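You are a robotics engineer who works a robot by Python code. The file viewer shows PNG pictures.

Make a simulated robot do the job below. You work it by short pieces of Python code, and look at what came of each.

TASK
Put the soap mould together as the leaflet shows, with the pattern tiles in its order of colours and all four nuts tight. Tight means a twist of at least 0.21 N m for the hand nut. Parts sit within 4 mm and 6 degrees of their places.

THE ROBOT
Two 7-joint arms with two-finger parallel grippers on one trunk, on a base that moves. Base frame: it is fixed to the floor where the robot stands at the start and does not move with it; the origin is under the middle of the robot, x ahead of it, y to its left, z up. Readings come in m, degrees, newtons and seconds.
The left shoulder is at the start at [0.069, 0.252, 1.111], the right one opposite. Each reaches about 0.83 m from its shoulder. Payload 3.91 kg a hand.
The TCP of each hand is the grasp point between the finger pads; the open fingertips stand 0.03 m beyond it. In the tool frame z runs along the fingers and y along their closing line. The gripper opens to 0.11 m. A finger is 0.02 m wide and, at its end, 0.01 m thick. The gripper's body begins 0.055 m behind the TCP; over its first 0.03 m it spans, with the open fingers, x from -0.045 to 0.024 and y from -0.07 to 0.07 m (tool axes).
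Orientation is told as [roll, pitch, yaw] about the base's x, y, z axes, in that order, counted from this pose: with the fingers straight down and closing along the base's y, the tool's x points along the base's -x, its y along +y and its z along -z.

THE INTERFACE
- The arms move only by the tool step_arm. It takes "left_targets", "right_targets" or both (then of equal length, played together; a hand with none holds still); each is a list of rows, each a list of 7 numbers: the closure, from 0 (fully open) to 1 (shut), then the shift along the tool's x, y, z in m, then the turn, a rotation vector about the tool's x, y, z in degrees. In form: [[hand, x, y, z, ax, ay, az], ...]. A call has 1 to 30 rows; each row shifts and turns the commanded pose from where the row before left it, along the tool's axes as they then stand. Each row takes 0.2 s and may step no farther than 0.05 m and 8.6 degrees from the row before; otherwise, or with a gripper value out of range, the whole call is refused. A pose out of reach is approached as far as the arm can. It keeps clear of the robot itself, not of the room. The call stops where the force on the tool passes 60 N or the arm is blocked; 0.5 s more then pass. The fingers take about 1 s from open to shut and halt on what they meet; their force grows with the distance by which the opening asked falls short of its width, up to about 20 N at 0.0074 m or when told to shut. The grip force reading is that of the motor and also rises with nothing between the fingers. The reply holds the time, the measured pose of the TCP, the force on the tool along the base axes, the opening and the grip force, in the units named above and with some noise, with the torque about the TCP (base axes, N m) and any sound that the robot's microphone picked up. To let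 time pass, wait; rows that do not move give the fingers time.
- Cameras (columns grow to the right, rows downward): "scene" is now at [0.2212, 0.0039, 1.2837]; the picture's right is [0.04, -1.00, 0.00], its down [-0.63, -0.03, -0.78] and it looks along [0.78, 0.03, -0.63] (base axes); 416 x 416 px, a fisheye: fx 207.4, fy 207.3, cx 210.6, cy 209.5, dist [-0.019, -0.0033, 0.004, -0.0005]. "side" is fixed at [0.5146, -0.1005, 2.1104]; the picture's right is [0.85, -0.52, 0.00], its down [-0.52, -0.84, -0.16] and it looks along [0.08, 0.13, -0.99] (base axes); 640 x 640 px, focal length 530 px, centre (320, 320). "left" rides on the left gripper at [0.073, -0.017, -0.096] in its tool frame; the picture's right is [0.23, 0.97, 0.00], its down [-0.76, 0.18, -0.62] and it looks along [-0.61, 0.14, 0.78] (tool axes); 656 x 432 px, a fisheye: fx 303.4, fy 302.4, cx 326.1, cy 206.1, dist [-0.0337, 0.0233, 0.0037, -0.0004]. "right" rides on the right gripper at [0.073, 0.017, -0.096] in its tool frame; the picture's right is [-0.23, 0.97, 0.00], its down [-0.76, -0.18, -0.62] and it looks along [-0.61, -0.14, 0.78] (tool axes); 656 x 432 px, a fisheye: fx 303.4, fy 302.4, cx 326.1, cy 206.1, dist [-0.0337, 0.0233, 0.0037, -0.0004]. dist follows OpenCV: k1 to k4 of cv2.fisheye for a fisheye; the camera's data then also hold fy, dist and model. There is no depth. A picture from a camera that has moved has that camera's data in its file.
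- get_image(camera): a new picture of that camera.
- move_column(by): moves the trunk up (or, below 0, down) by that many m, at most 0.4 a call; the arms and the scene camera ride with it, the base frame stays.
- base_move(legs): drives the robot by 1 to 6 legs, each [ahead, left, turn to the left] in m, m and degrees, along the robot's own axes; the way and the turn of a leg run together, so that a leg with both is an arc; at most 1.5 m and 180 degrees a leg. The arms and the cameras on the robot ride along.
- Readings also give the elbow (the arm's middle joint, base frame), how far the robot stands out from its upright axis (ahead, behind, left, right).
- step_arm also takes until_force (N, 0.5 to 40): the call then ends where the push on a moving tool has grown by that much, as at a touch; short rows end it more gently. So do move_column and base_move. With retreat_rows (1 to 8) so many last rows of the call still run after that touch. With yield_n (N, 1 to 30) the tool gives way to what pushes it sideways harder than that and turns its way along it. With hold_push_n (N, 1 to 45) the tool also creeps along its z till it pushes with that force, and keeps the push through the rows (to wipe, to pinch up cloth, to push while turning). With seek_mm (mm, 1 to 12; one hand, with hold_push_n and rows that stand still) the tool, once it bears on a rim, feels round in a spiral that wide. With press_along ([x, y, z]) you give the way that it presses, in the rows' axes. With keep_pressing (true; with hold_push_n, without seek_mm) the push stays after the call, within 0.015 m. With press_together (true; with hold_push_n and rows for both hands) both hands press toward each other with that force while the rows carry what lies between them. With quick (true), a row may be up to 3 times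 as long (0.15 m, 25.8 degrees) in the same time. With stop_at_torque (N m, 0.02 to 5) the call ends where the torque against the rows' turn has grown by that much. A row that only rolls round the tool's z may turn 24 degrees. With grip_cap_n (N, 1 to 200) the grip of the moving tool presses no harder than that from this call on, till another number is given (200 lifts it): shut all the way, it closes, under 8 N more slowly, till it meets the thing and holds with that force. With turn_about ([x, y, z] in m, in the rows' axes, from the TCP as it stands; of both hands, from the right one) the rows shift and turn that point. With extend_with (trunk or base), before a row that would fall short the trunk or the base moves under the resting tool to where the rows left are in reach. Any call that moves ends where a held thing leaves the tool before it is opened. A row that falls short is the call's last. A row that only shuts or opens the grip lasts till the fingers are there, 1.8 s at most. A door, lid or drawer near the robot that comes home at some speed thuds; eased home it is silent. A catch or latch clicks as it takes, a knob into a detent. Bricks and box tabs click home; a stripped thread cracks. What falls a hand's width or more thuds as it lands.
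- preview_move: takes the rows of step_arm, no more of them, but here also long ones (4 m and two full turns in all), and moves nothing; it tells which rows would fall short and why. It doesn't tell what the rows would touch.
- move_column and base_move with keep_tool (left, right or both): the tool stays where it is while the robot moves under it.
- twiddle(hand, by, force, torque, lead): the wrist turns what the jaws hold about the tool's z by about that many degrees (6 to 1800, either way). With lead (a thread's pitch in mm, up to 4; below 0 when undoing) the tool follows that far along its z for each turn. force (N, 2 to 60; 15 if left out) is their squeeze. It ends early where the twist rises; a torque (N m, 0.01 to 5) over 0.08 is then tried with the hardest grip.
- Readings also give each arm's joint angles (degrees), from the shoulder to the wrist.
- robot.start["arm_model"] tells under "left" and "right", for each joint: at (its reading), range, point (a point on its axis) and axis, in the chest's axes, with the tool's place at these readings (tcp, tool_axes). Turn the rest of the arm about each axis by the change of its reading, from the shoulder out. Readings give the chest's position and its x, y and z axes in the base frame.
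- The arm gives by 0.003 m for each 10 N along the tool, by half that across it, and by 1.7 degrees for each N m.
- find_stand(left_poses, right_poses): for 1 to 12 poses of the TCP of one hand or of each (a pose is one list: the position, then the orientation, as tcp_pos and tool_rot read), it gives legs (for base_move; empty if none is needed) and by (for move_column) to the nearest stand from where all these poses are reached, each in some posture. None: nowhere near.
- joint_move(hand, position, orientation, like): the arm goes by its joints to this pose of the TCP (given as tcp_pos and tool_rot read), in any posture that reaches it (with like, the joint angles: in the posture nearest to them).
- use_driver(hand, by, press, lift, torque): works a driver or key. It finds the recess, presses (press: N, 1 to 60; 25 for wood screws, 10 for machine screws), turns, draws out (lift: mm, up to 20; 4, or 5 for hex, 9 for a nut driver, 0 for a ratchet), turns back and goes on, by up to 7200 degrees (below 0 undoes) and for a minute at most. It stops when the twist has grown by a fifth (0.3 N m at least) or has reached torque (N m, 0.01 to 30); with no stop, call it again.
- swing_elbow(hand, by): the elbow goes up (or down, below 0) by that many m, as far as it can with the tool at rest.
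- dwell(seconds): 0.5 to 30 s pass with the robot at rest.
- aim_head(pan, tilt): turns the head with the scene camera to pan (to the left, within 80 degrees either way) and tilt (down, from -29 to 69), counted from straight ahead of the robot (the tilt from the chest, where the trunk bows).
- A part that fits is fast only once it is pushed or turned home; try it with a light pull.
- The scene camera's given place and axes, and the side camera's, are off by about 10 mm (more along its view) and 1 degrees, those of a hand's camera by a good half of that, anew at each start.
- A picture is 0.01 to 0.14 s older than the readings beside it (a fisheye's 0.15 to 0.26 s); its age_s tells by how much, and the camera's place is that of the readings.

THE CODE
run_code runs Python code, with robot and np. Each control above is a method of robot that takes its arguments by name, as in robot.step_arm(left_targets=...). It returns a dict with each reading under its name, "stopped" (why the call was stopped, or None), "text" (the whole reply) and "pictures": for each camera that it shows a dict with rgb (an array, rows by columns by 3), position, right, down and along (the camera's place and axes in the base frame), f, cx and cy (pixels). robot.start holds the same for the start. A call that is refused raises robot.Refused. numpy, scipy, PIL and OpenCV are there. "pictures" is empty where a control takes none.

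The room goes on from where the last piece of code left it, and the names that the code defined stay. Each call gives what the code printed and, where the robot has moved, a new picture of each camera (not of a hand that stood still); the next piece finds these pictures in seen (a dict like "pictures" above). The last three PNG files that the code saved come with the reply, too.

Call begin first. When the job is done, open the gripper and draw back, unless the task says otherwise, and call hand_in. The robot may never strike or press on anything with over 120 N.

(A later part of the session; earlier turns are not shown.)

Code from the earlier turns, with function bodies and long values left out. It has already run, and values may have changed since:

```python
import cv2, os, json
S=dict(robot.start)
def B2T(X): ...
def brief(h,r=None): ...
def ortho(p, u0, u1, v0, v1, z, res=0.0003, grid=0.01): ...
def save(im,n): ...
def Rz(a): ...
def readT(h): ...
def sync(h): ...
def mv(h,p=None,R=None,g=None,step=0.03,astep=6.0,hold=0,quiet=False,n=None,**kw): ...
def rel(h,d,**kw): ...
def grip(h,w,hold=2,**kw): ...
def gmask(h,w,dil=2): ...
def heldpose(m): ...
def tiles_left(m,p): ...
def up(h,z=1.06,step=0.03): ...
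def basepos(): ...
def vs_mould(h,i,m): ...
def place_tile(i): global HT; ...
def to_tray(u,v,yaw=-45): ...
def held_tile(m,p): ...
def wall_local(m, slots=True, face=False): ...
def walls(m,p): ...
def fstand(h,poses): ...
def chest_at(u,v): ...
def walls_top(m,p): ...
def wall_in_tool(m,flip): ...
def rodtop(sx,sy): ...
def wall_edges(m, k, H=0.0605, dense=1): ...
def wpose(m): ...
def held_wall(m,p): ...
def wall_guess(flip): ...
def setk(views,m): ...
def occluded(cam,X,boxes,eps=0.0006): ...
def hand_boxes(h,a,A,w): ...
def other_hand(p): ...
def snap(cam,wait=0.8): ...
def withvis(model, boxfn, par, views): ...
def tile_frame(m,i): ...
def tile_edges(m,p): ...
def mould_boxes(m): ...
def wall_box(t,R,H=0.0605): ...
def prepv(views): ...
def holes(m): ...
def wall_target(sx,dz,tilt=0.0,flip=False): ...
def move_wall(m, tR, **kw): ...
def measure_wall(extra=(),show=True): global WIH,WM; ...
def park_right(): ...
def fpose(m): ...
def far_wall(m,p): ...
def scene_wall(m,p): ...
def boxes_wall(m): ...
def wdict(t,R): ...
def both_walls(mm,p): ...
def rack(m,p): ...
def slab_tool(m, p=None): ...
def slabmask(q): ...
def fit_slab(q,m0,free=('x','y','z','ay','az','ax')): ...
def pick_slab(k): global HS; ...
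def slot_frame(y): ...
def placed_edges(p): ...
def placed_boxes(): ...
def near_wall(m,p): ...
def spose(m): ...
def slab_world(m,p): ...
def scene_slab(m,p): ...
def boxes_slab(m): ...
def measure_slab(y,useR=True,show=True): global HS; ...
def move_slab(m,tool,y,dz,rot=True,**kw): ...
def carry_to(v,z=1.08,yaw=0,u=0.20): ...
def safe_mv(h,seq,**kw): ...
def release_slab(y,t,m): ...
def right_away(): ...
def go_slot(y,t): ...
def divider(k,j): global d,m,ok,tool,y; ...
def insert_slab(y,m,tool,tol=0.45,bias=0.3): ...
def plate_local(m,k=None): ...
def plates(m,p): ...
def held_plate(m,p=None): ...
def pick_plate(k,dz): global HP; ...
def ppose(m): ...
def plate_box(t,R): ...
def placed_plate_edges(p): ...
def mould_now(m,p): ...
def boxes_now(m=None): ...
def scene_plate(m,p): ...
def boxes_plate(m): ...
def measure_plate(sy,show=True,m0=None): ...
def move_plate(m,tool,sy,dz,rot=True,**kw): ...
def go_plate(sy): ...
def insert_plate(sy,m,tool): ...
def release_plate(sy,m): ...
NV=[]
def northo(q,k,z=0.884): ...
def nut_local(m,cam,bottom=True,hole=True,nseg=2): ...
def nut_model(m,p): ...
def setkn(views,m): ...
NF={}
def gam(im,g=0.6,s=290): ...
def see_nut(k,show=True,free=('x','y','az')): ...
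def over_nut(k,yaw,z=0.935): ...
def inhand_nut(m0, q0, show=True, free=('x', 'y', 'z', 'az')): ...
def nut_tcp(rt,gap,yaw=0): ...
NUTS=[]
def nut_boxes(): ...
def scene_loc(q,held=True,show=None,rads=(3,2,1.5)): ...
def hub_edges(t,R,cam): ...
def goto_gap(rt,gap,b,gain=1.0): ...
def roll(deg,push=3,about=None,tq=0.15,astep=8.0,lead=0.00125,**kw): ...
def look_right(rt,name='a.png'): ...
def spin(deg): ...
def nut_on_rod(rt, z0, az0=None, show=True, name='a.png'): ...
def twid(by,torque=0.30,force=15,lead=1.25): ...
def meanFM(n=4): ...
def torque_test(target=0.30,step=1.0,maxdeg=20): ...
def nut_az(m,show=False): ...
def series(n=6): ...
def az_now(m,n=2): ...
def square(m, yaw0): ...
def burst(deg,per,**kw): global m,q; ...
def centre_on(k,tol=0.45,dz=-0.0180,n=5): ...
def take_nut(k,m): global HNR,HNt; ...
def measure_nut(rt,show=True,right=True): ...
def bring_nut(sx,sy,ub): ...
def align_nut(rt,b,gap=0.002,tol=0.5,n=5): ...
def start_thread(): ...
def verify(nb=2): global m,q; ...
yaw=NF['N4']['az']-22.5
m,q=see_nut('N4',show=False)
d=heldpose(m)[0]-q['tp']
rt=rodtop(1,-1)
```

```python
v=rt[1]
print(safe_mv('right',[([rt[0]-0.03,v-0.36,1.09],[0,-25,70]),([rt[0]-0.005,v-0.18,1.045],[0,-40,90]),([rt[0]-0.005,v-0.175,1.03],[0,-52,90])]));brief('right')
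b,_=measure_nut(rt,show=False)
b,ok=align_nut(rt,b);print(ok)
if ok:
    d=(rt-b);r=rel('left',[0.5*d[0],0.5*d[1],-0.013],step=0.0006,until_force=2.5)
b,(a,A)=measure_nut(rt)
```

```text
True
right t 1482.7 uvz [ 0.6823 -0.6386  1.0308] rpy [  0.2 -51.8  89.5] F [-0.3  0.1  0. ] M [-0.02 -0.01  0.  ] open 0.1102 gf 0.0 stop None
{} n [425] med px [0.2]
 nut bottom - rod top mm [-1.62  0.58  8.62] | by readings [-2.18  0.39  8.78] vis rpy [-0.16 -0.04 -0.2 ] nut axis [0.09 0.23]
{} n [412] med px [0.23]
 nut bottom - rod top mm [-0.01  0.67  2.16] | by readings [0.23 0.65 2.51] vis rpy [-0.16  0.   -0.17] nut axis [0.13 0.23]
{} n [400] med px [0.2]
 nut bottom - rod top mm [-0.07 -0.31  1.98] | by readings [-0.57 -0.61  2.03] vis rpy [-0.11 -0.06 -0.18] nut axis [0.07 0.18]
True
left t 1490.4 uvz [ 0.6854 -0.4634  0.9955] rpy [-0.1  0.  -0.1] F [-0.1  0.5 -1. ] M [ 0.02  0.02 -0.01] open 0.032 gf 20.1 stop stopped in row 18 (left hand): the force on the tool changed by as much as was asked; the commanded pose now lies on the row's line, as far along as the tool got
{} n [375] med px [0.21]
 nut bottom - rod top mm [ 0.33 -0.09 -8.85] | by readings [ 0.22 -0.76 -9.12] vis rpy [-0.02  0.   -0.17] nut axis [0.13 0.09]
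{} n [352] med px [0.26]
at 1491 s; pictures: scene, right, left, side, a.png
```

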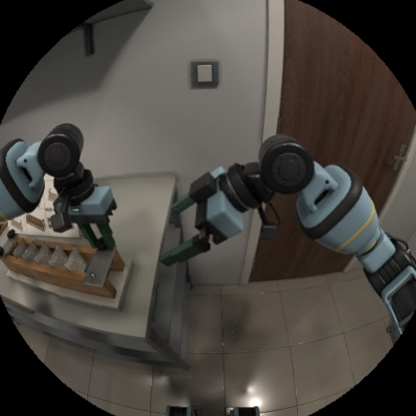

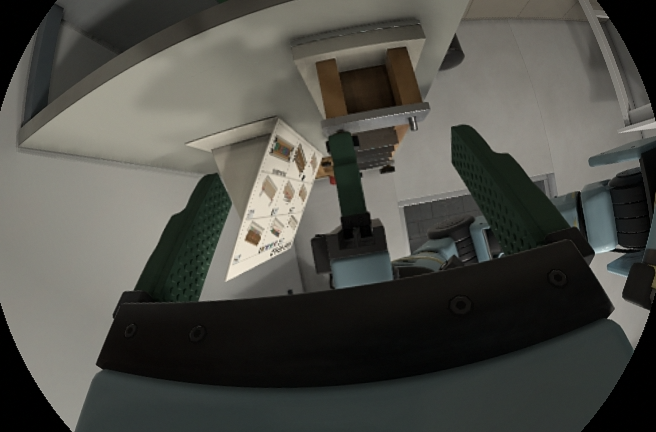

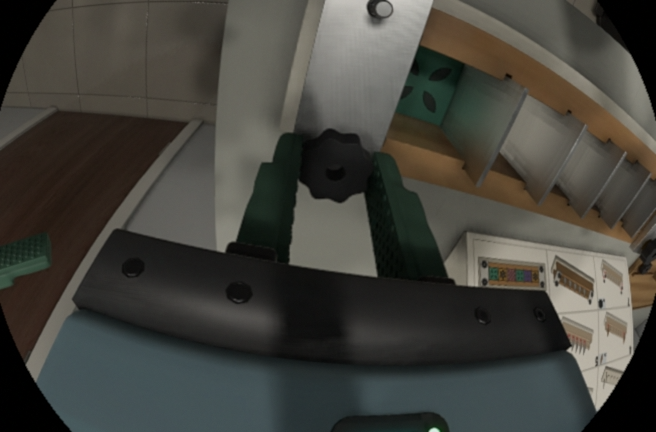

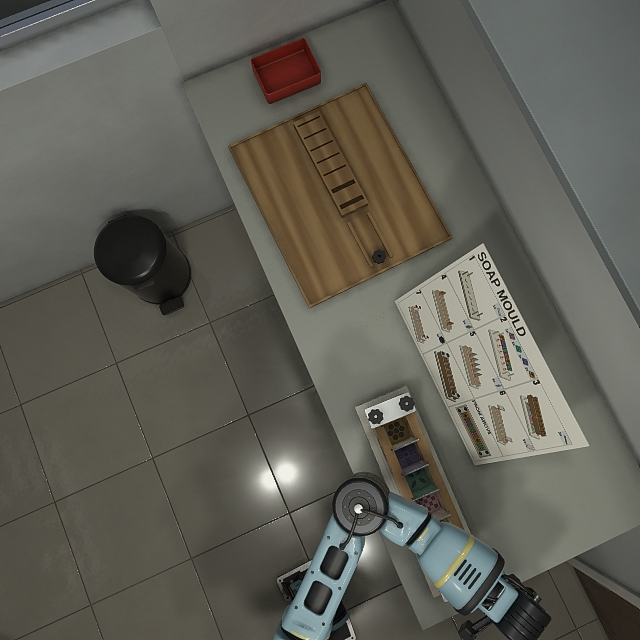

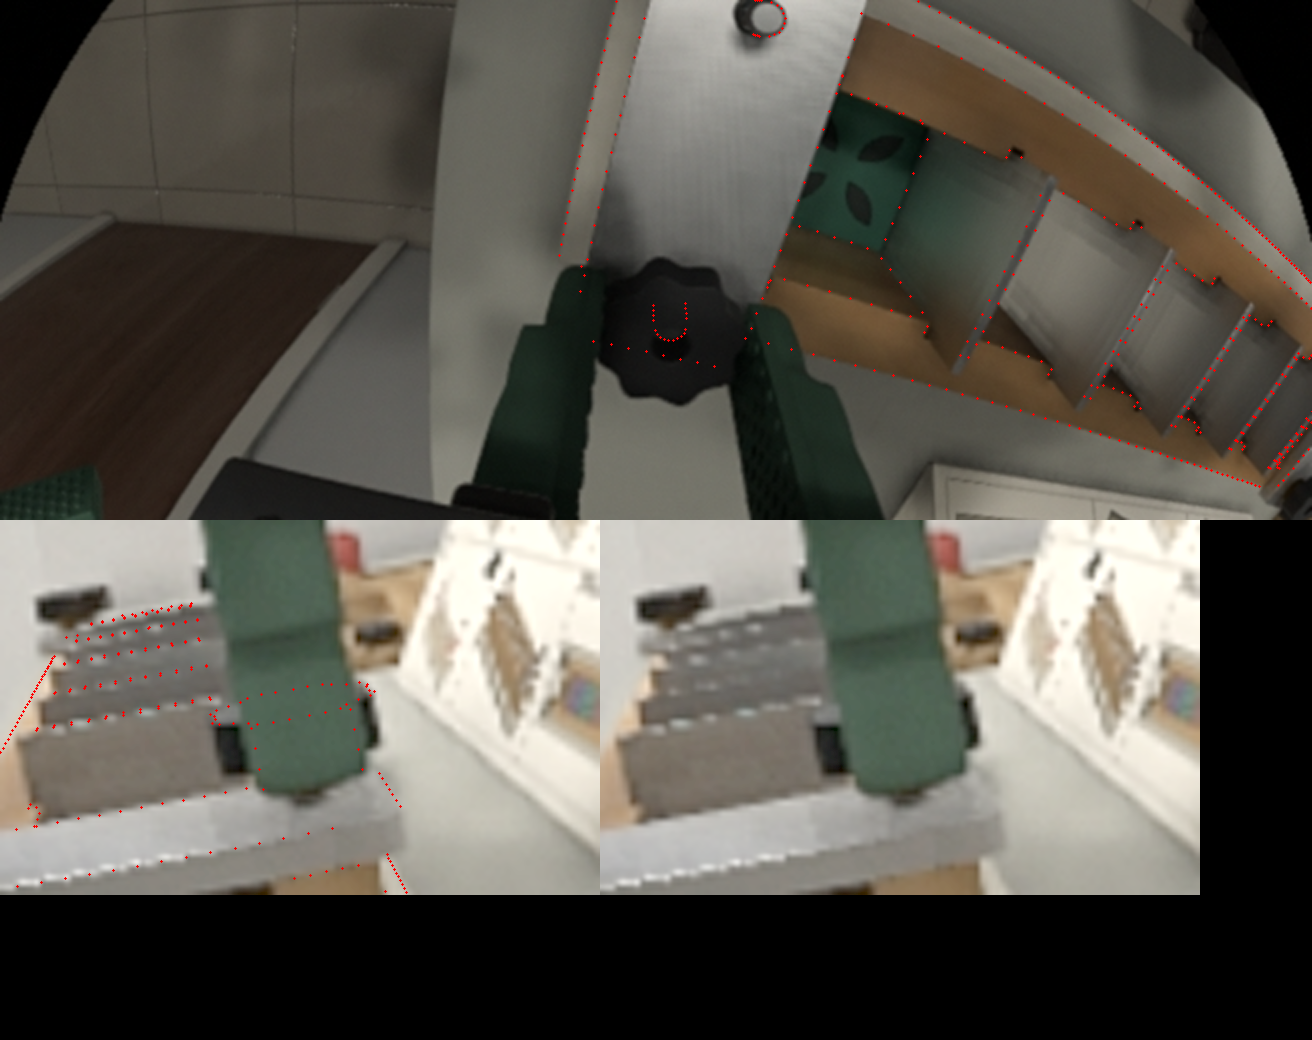

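```python
print(S['left_joint angles'],S.get("left joints allow a turn about the tool's z of"))
ok=start_thread();print(ok)
if ok:
    mv('left',readT('left')[0],quiet=True)
    grip('left',0.046,hold=2);sync('left');spin(-225)
    m,q,off=nut_on_rod(rt,0.9768)
vr,_=look_right(rt,'b.png')
```

```text
[125.9, 48.7, -84.5, 111.1, 98.0, -98.2, 63.2] [230.0, -110.0]
left t 1492.9 uvz [ 0.6854 -0.4638  0.9953] rpy [ -0.    0.1 -45.3] F [-2.6  0.8  1.4] M [0.04 0.06 0.02] open 0.032 gf 20.2 stop None
["left joints allow a turn about the tool's z of: [190.0, -150.0]", 'stops so far: 1']
left t 1495.3 uvz [ 0.6851 -0.4646  0.9938] rpy [   0.1    0.2 -125.1] F [-4.4  1.6  2. ] M [-0.01  0.02  0.  ] open 0.032 gf 20.3 stop None
["left joints allow a turn about the tool's z of: [110.0, -230.0]", 'stops so far: 1']
left t 1497.7 uvz [ 0.6842 -0.4633  0.9944] rpy [  0.1  -0.3 157.4] F [-4.8  1.8  2.1] M [-0.01  0.12  0.04] open 0.0319 gf 19.7 stop None
["left joints allow a turn about the tool's z of: [30.0, -310.0]", 'stops so far: 1']
left t 1499.4 uvz [ 0.6842 -0.4633  0.9944] rpy [  0.1  -0.3 157.3] F [-2.1  0.4 -1.8] M [0.03 0.07 0.01] open 0.0319 gf 19.5 stop None
 pull: rose mm 0.0 mean F [-2.32, 1.19, -1.25]
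True
left t 1501.7 uvz [ 0.6841 -0.4633  0.9944] rpy [  0.3  -0.6 157.1] F [-0.6  0.1  0. ] M [0.01 0.02 0.02] open 0.0456 gf 0.1 stop None
left t 1504.5 uvz [ 0.6849 -0.4635  0.9942] rpy [ 0.2 -0.1 22.4] F [-0.9 -1.   0.3] M [-0.    0.01  0.  ] open 0.0456 gf 0.1 stop None
{} n [423] med px [0.24]
 inliers 44 nut-tcp [ -0.48   0.4  -16.86] az 47.0 nut top in mould frame - rod [0.1  0.06 7.15] vis-read [ 0.7   0.48 -0.51]
{} n [312] med px [0.25]
at 1506 s; pictures: scene, left, side, a.png, b.png
```

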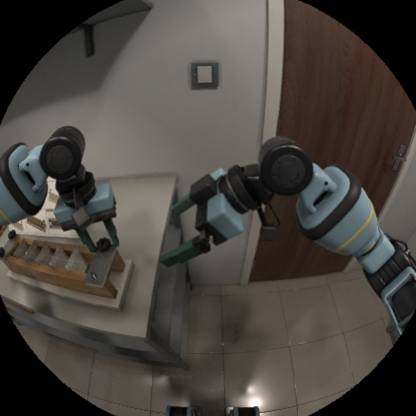

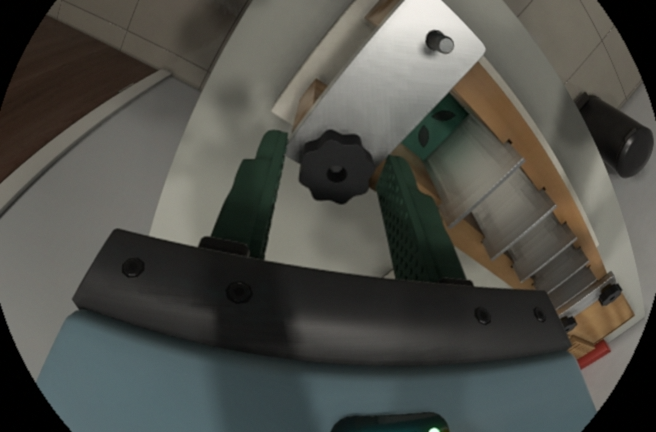

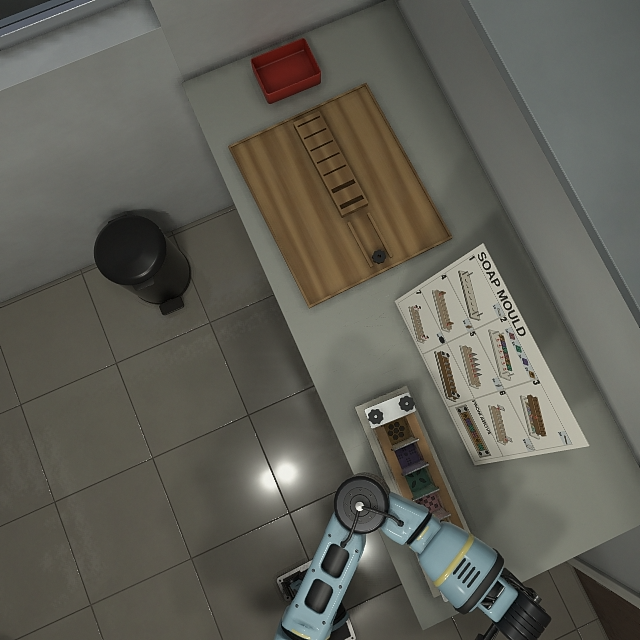

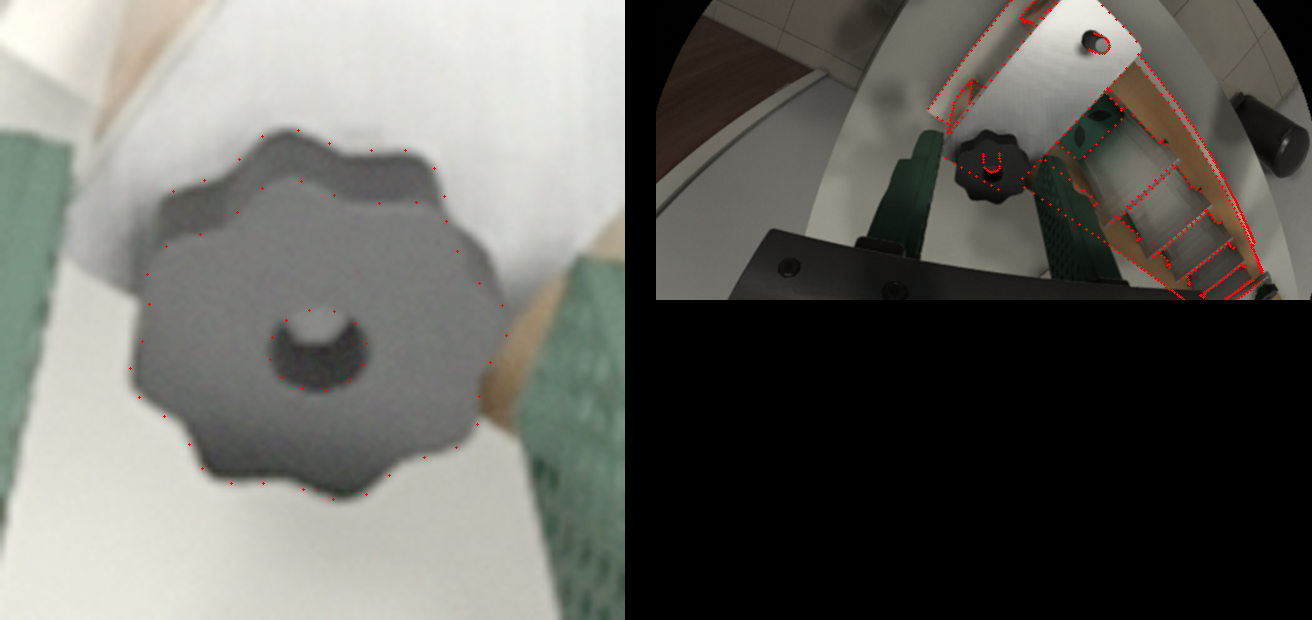

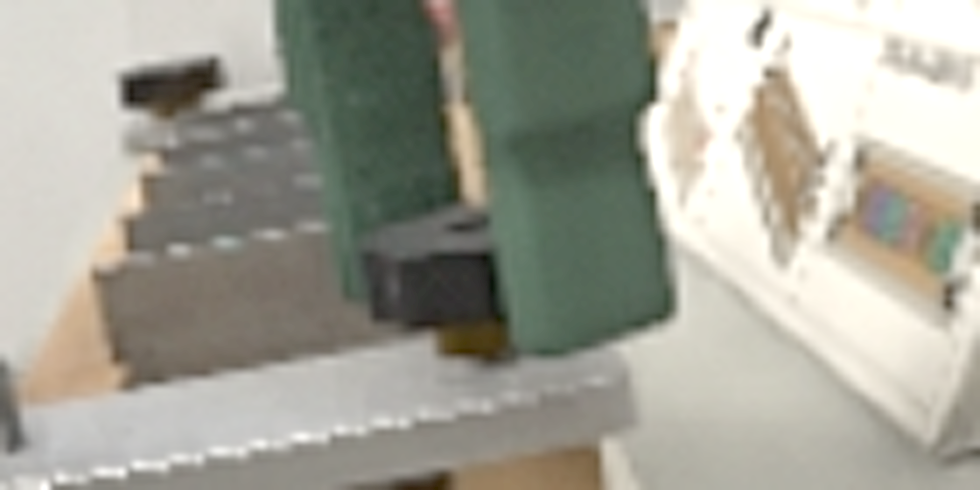

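```python
def trim(m,q,dz=-0.0180):
    for i in range(3):
        d=heldpose(m)[0]-q['tp']
        if np.hypot(*d[:2])<0.0005 and abs(d[2]-dz)<0.0009: break
        rel('left',0.6*np.array([d[0],d[1],d[2]-dz]),quiet=True)
        m,q,off=nut_on_rod(rt,0.9770,az0=m['az'],show=False)
    return m,q
m,q=trim(m,q)
r=twid(1200)
m,q,off=nut_on_rod(rt,0.9738)
vr,_=look_right(rt,'b.png')
```

```text
{} n [420] med px [0.22]
 inliers 46 nut-tcp [ -0.48   0.5  -16.96] az 46.3 nut top in mould frame - rod [0.12 0.1  7.1 ] vis-read [ 0.71  0.53 -0.46]
{} n [426] med px [0.25]
 inliers 44 nut-tcp [ -0.51   0.48 -17.93] az 46.2 nut top in mould frame - rod [0.24 0.13 7.14] vis-read [-0.33  0.35 -0.05]
{} n [416] med px [0.24]
 inliers 43 nut-tcp [  0.55  -0.63 -17.84] az 46.2 nut top in mould frame - rod [0.25 0.02 7.06] vis-read [-0.22  0.68  0.28]
left t 1574.2 uvz [ 0.6852 -0.463   0.9924] rpy [  -0.1   -0.1 -154.5] F [0.1 0.  1.3] M [ 0.   -0.01 -0.01] open 0.0492 gf 0.0 stop the twist at the wrist rose to the torque asked for
['stops so far: 1', 'fingers rolled: 901.0', 'strokes: 8', 'stopped: the twist at the wrist rose to the torque asked for'] [101.6, 42.7, -54.4, 111.3, 85.9, -116.3, -90.6]
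{} n [228] med px [0.31]
 inliers 40 nut-tcp [ -0.64  -0.18 -18.43] az -124.6 nut top in mould frame - rod [ 0.15 -0.26  4.25] vis-read [ 0.54 -0.16 -0.12]
{} n [307] med px [0.25]
at 1576 s; pictures: scene, left, side, a.png, b.png
```

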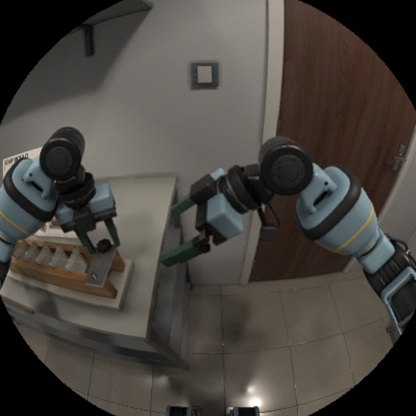

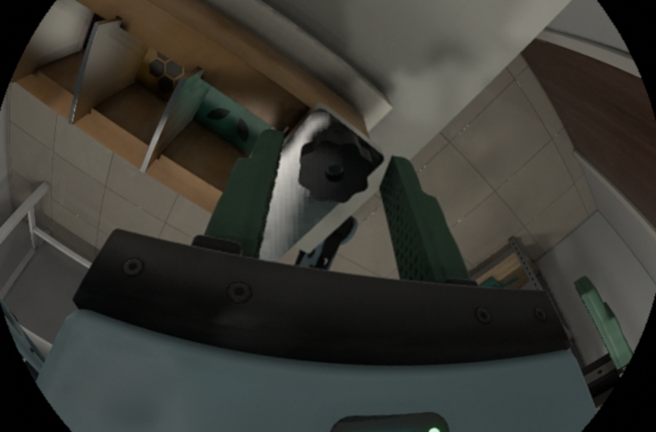

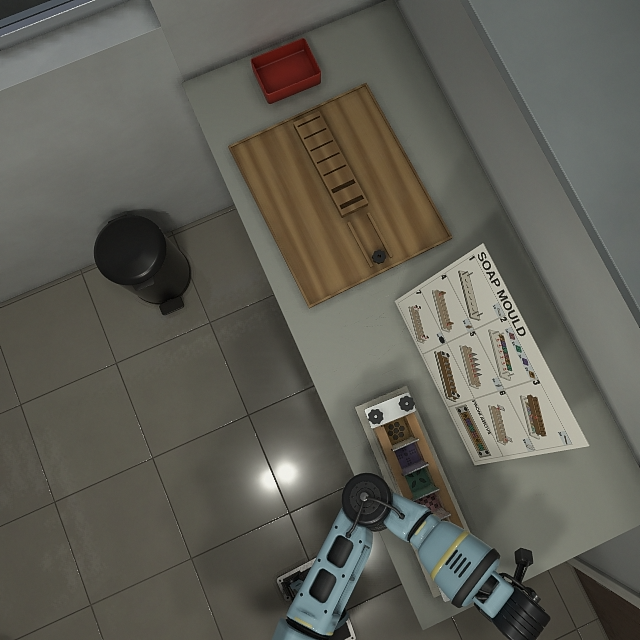

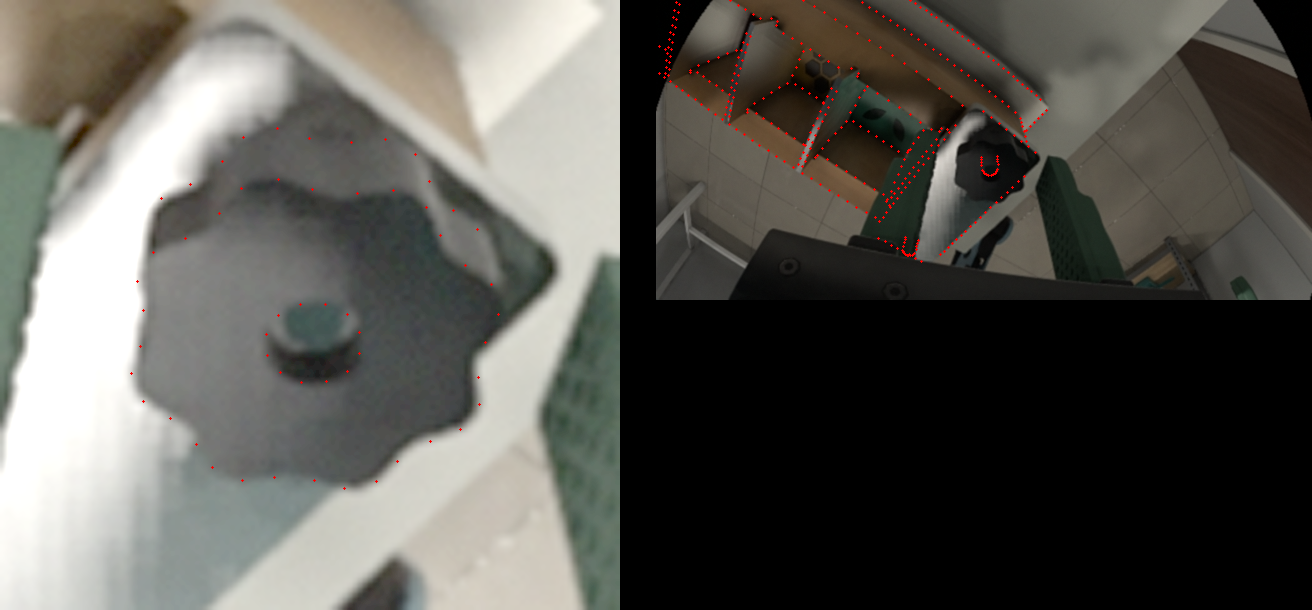

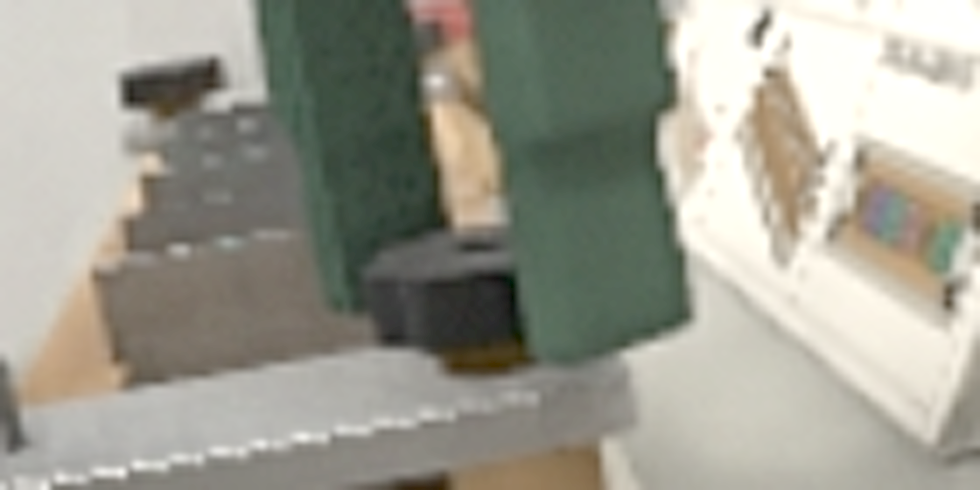

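```python
verify(3)
```

```text
left t 1577.5 uvz [ 0.6842 -0.464   0.9933] rpy [  0.2   0.1 -10. ] F [ 0.2  1.3 -0.4] M [0.03 0.02 0.01] open 0.0492 gf 0.1 stop None
az -124.66 yaw -10.29 nut-tcp [ -0.22  -0.25 -18.7 ]
left t 1579.7 uvz [ 0.6841 -0.4642  0.9932] rpy [  0.2   0.1 -10.3] F [ 0.6 -1.2  0.1] M [-0.02  0.03  0.01] open 0.0315 gf 20.3 stop None
gripped az -124.42
 end Mz 0.31 F [0.2, 0.1, 3.4] open 0.032 t 1581.7 None []
[(1582.0, 0.17), (1582.3, 0.18), (1582.6, 0.12)]
   az -126.13 yaw -15.77
 end Mz 0.17 F [0.2, 0.0, 0.1] open 0.0321 t 1584.6 None []
[(1584.9, 0.25), (1585.2, 0.18), (1585.5, 0.1)]
   az -127.27 yaw -21.86
 end Mz 0.16 F [-0.8, -1.1, -0.5] open 0.0321 t 1587.5 None []
[(1587.7, 0.17), (1588.0, 0.11), (1588.3, 0.11)]
   az -128.14 yaw -27.93
left t 1589.8 uvz [ 0.6845 -0.4644  0.9931] rpy [ -0.1   0.  -27.9] F [-0.2 -0.3 -0.5] M [-0.02 -0.    0.01] open 0.046 gf 0.1 stop None
az after -128.04 turned 3.62
at 1591 s; pictures: scene, left, side
```

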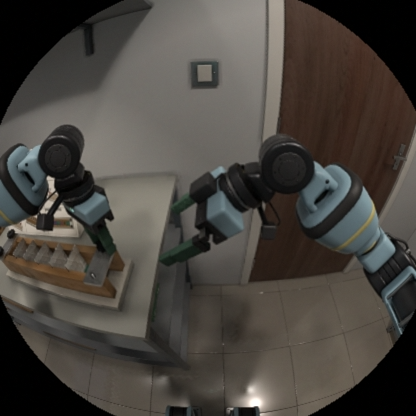

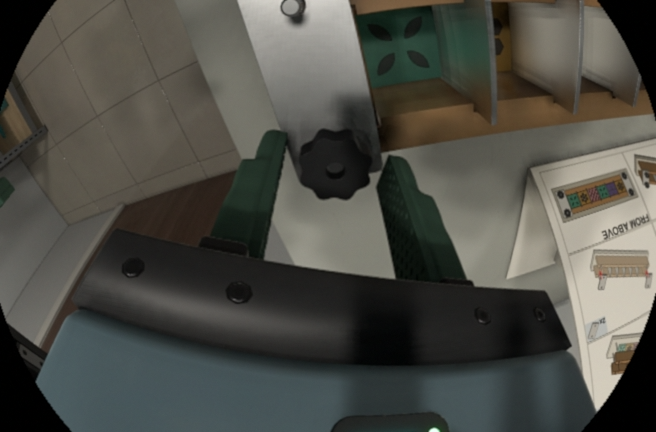

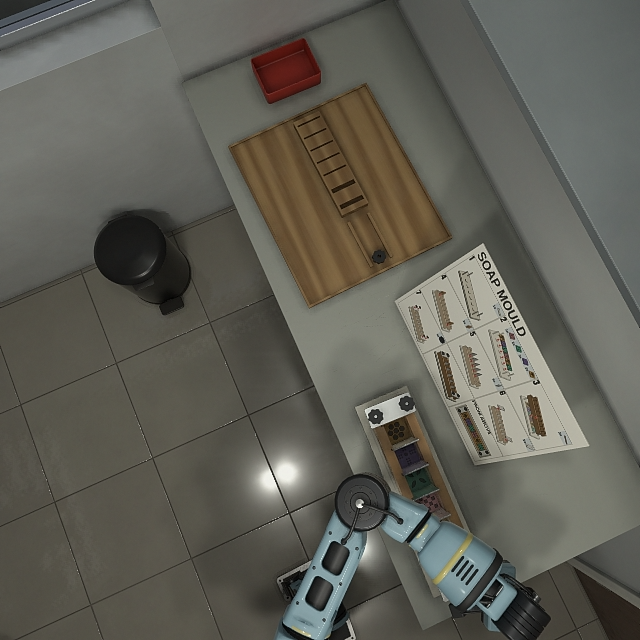

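```python
NUTS.append((1,-1))
up('left',1.06,step=0.02)
right_away()
to_tray(0.215,0.05,yaw=-3)
print(basepos());sync('left')
yaw=NF['N1']['az']-22.5
print(over_nut('N1',yaw));grip('left',0.041,hold=1)
m,q=see_nut('N1')
im=ortho(q,0.745,0.835,0.195,0.30,0.875,0.00015,grid=0.01)
def px(u,v): return int((0.30-v)/0.00015),int((0.835-u)/0.00015)
for s in(-1,1):
    P=[Rz(yaw)@[a,s*b_,0]+[m['x'],m['y'],0] for a,b_ in[(-0.01,0.0205),(0.01,0.0205),(0.01,0.0305),(-0.01,0.0305)]]
    cv2.polylines(im,[np.array([px(*p[:2]) for p in P])],True,(255,0,0),1)
save(gam(im),'b.png')
```

```text
! off by [ 2.4 -1.8  0.7] 0.1
base uv [0.2202 0.0456] -8.4 stop None t 1605.0
[0.2202 0.0456 0.    ]
True
left t 1608.6 uvz [0.7877 0.2462 0.9336] rpy [ 0.1  0.2 -3. ] F [0.2 0.3 0.4] M [-0.01 -0.    0.  ] open 0.0411 gf 0.0 stop None
{'x': 788.11, 'y': 246.93, 'az': 19.14} n [43] med px [0.25]
 nut - tcp mm [  0.28   0.69 -48.64] tool rpy [ 0.08  0.17 -2.83]
at 1609 s; pictures: scene, right, left, side, a.png, b.png
```

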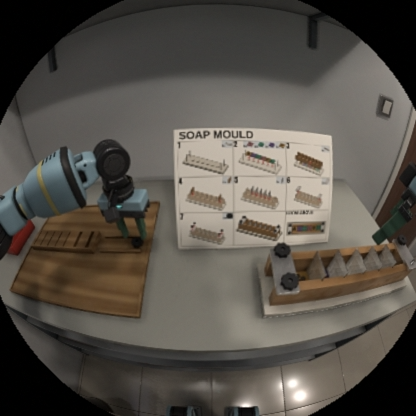

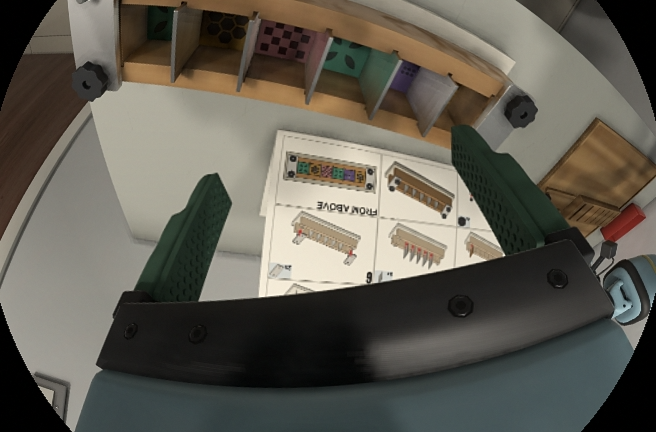

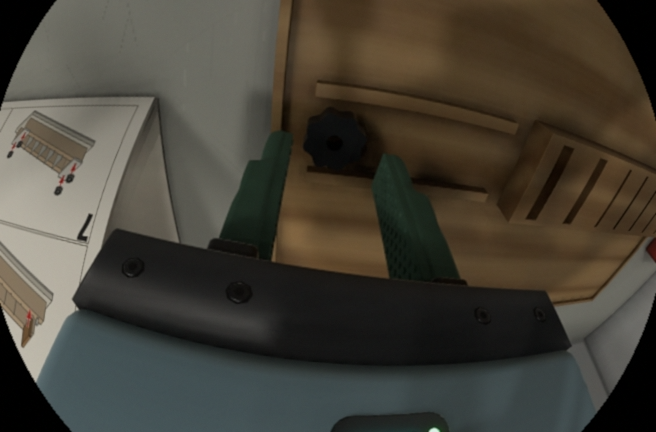

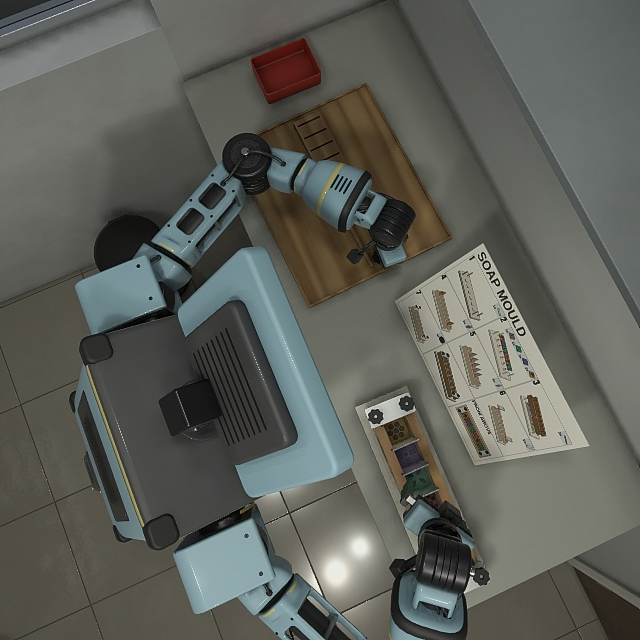

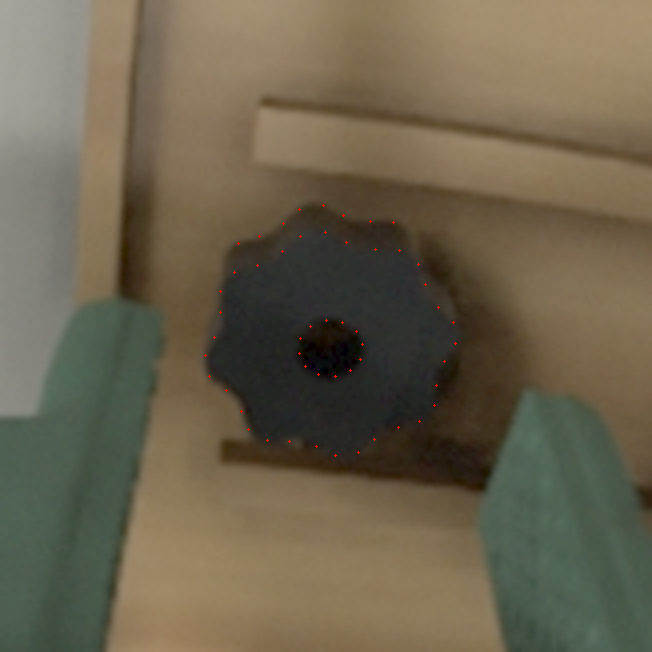

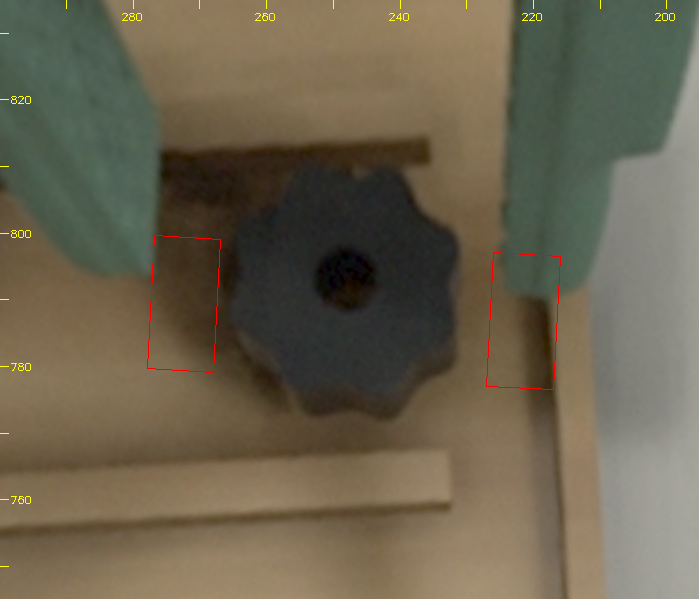

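```python
NF['N1']=m
grip('left',0.046,hold=1);grip('left',0.039,hold=1)
r=mv('left',[m['x'],m['y']+0.0003,0.920],[0,0,yaw],step=0.008)
m,q=see_nut('N1',show=False);d=heldpose(m)[0]-q['tp'];NF['N1']=m
r=rel('left',[0.7*d[0],0.7*d[1],d[2]+0.0195],step=0.003,until_force=3)
if not r['stopped']:
    m,q=centre_on('N1',tol=0.55,dz=-0.0193)
    grip('left',0.0,hold=3,grip_cap_n=200)
    m,q=see_nut('N1',show=False)
    rel('left',[0,0,0.012],step=0.006,quiet=True);up('left',0.99);brief('left')
    HNt,HNR,mm=inhand_nut(m,q);print(np.round(HNt*1000,2))
```

```text
left t 1610.2 uvz [0.7877 0.2462 0.9337] rpy [ 0.1  0.1 -3. ] F [-0.2  0.7 -0.4] M [ 0.02 -0.01 -0.01] open 0.046 gf 0.1 stop None
left t 1611.0 uvz [0.7877 0.2462 0.9337] rpy [ 0.1  0.1 -2.9] F [-0.1  0.2  0.3] M [-0.02 -0.    0.01] open 0.0388 gf 0.0 stop None
left t 1611.9 uvz [0.7895 0.2471 0.9189] rpy [ 0.1  0.1 -2.9] F [0.2 0.8 0.8] M [-0.02  0.02  0.  ] open 0.0388 gf 0.1 stop None
Traceback (most recent call last):
  File "code87", line 5, in see_nut
    q=shot('left');m=dict(NF[k]);setkn([q],m);masks=prepv([q])
                                                    ~~~~~^^^^^
  File "code47", line 50, in prepv
    return [gmask(p['cam'],p['open']) for p in views]
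            ~~~~~^^^^^^^^^^^^^^^^^^^^
  File "code27", line 13, in gmask
    p=toolcam(h)
  File "code27", line 5, in toolcam
    p=dict(P[h]);p['cam']=h;return setcam(p,HE[h][0],HE[h][1])
           ~^^^
TypeError: list indices must be integers or slices, not str
at 1613 s; pictures: scene, left, side
```

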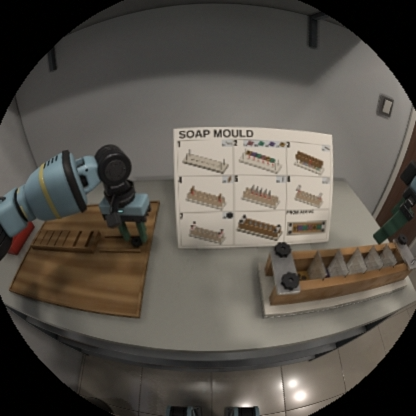

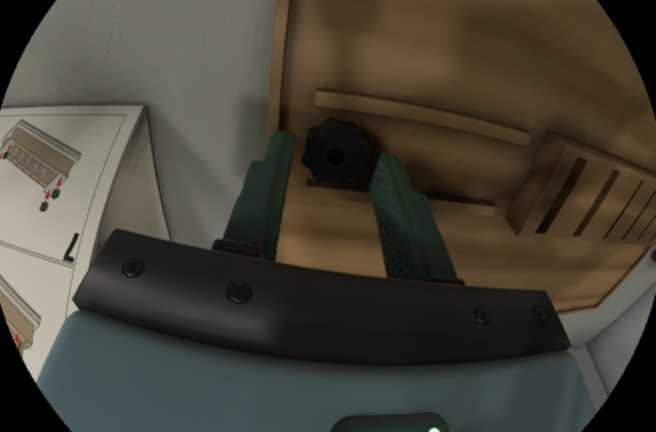

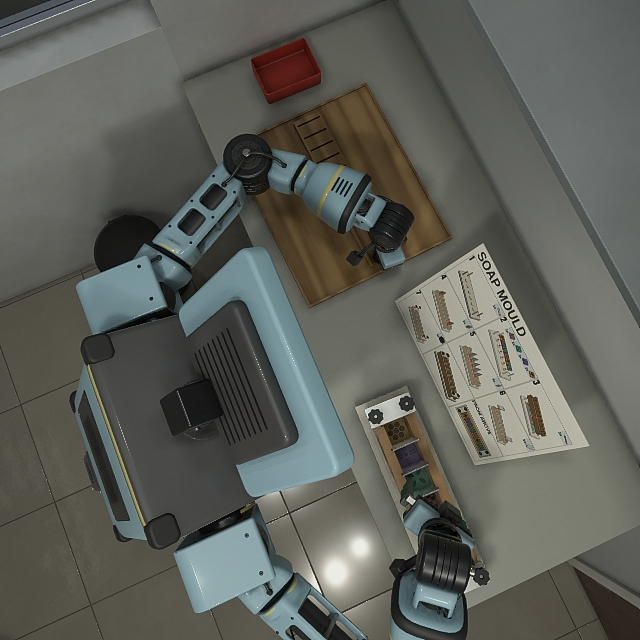

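```python
P={h:dict(robot.start['pictures'][h]) for h in robot.start['pictures']}
print(P.keys(),[k for k in P['left']],[k for k in NV[0]])
for k in('f','fy','cx','cy','dist'): print(k,P['left'].get(k),NV[0].get(k))
m,q=see_nut('N1',show=True);d=heldpose(m)[0]-q['tp'];NF['N1']=m
save(np.where(gmask('left',q['open'])[...,None]>0,q['rgb'],q['rgb']//2+np.array([60,0,0],np.uint8)).astype(np.uint8),'b.png')
```

```text
dict_keys(['scene', 'right', 'left', 'side']) ['position', 'right', 'down', 'along', 'f', 'cx', 'cy', 'fy', 'dist', 'model', 'age_s', 'rgb'] ['position', 'right', 'down', 'along', 'f', 'cx', 'cy', 'fy', 'dist', 'model', 'age_s', 'rgb', 'tcp', 'R', 'open', 'q', 'cam', 'id', 'base', 'hands', 'opens', 'tp', 'tR']
f 303.4 303.4
fy 302.4 302.4
cx 326.1 326.1
cy 206.1 206.1
dist [-0.0337  0.0233  0.0037 -0.0004] [-0.0337  0.0233  0.0037 -0.0004]
{'x': 789.83, 'y': 247.87, 'az': 19.35} n [45] med px [0.27]
 nut - tcp mm [  0.57   0.96 -34.12] tool rpy [ 0.06  0.11 -2.91]
at 1613 s; pictures: scene, side, a.png, b.png
```

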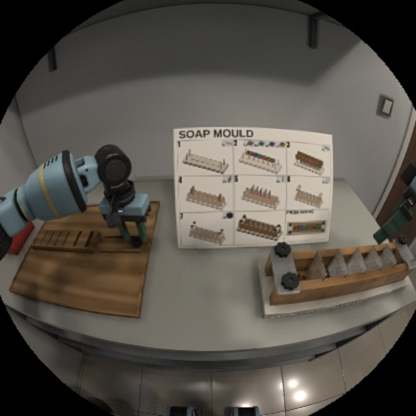

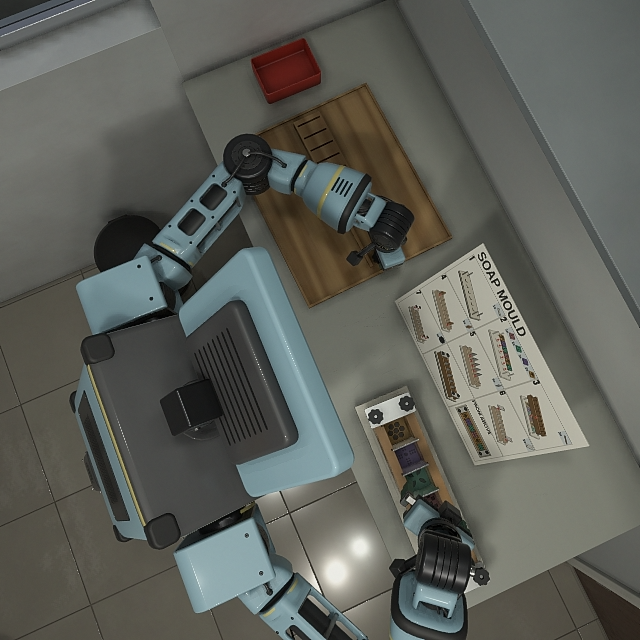

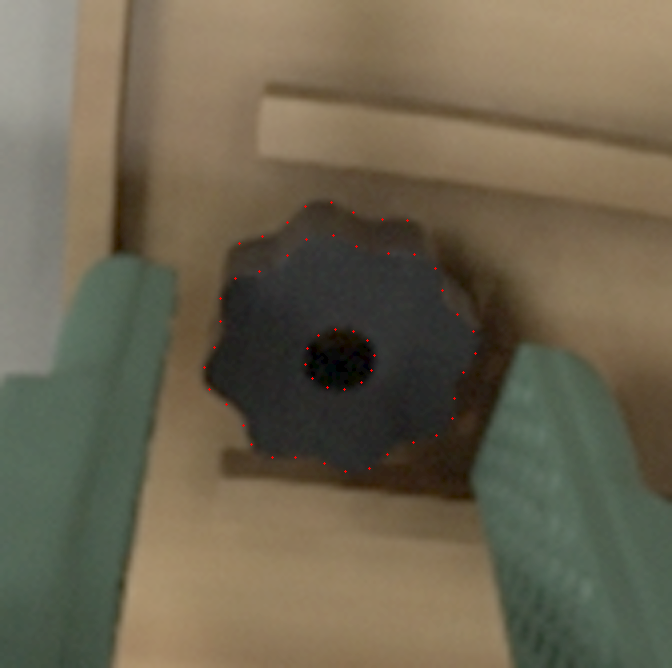

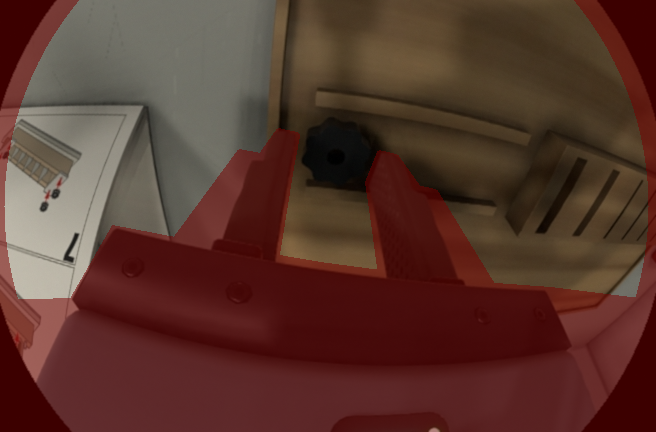

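```python
r=rel('left',[0.6*d[0],0.8*d[1],d[2]+0.0195],step=0.003,until_force=3)
if not r['stopped']:
    m,q=centre_on('N1',tol=0.55,dz=-0.0193)
    grip('left',0.0,hold=3,grip_cap_n=200)
    m,q=see_nut('N1',show=False)
    rel('left',[0,0,0.012],step=0.006,quiet=True);up('left',0.99);brief('left')
    HNt,HNR,mm=inhand_nut(m,q);print(np.round(HNt*1000,2))
```

```text
left t 1614.8 uvz [0.79   0.2485 0.9043] rpy [ 0.2  0.2 -3. ] F [-0.2 -0.2  1. ] M [-0.01 -0.    0.  ] open 0.0388 gf 0.1 stop None
{'x': 789.42, 'y': 248.37, 'az': 20.2} n [45] med px [0.29]
 nut - tcp mm [ -0.42  -0.29 -19.58] tool rpy [ 0.07  0.13 -2.82]
left t 1616.8 uvz [0.7901 0.2486 0.9046] rpy [ 0.1  0.1 -2.9] F [-0.9 -0.5 -0.2] M [ 0.   -0.03  0.01] open 0.0317 gf 20.2 stop None
{'x': 789.43, 'y': 248.92, 'az': 19.99} n [35] med px [0.43]
 nut - tcp mm [ -0.46   0.2  -19.64] tool rpy [ 0.07  0.13 -2.82]
left t 1619.5 uvz [0.7888 0.2457 0.9885] rpy [ 0.1  0.2 -2.9] F [ 0.2 -0.3 -0.6] M [0.01 0.   0.03] open 0.0317 gf 20.1 stop None
{'x': -0.31, 'y': 0.03, 'z': -19.76, 'az': 22.88} n [38] med px [0.31]
[ 0.31  0.03 19.76]
at 1620 s; pictures: scene, left, side, a.png
```

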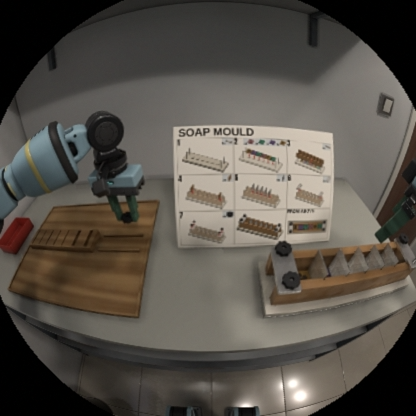

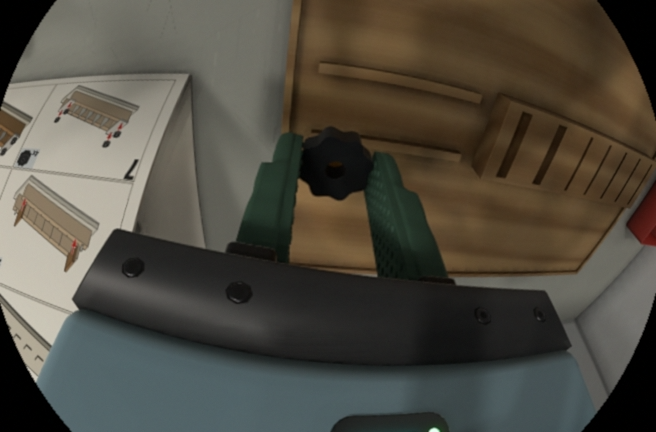

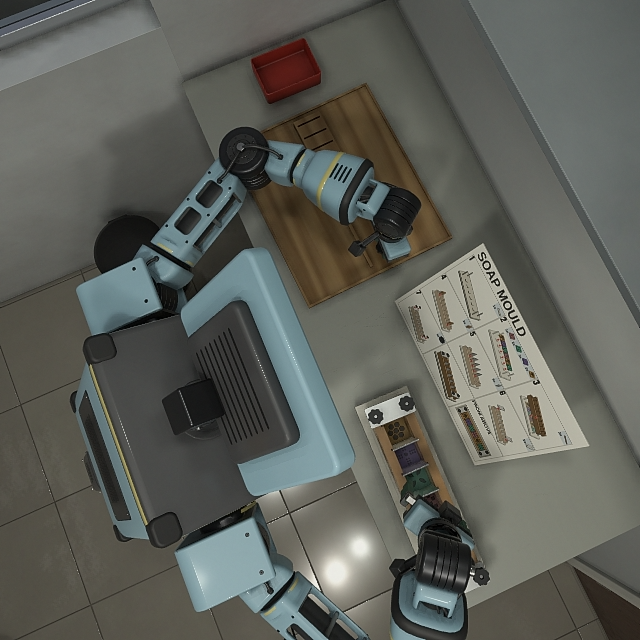

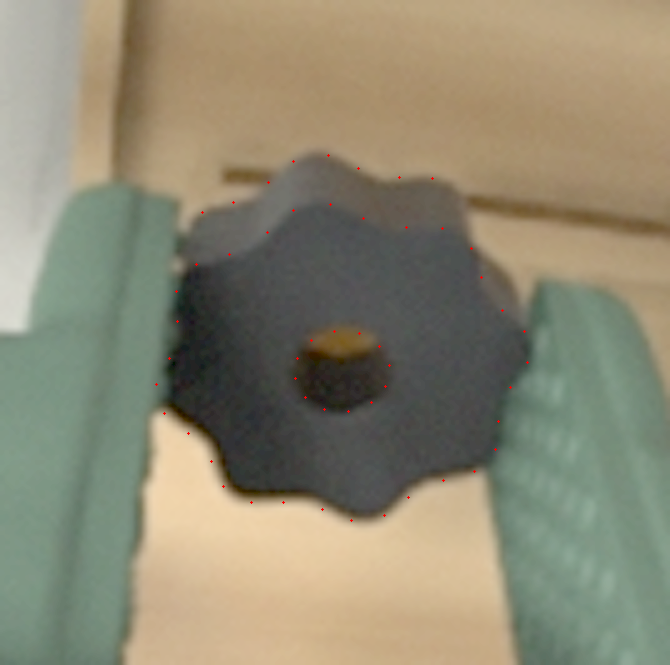

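```python
rt=bring_nut(-1,-1,0.155)
b,(a,A)=measure_nut(rt,show=False)
if np.hypot(*(b-rt)[:2])<0.004:
    b,ok=align_nut(rt,b);print(ok)
    if ok:
        d=(rt-b);r=rel('left',[0.5*d[0],0.5*d[1],-0.013],step=0.0006,until_force=2.5)
b,(a,A)=measure_nut(rt)
```

```text
base uv [ 0.1529 -0.6764] -8.8 stop None t 1629.1
True
left t 1630.7 uvz [ 0.6117 -0.4625  1.0134] rpy [-0.   0.1  0.1] F [-0.6  0.1 -0.9] M [-0.    0.02 -0.02] open 0.0317 gf 19.8 stop None
True
right t 1635.5 uvz [ 0.6087 -0.638   1.0347] rpy [ -0.  -52.   90.2] F [-0.2 -0.1  0.8] M [ 0.   -0.02 -0.02] open 0.1102 gf 0.0 stop None
{} n [502] med px [0.27]
 nut bottom - rod top mm [-0.79  0.2   6.87] | by readings [-0.8  -0.22  7.13] vis rpy [-0.01  0.05  0.1 ] nut axis [-0.08  0.07]
{} n [495] med px [0.26]
 nut bottom - rod top mm [0.24 0.15 1.78] | by readings [-0.1   0.11  1.92] vis rpy [-0.02  0.05  0.1 ] nut axis [-0.08  0.08]
True
left t 1642.5 uvz [ 0.6141 -0.4629  0.9973] rpy [-0.   0.1  0.1] F [ 0.2 -0.2  0.4] M [-0.01 -0.01  0.02] open 0.0316 gf 19.8 stop stopped in row 22 (left hand): the force on the tool changed by as much as was asked; the commanded pose now lies on the row's line, as far along as the tool got
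{} n [504] med px [0.29]
 nut bottom - rod top mm [ 0.37  0.06 -9.11] | by readings [ 0.43 -1.06 -8.83] vis rpy [-0.02  0.06  0.12] nut axis [-0.07  0.08]
{} n [321] med px [0.26]
at 1643 s; pictures: scene, right, left, side, a.png
```

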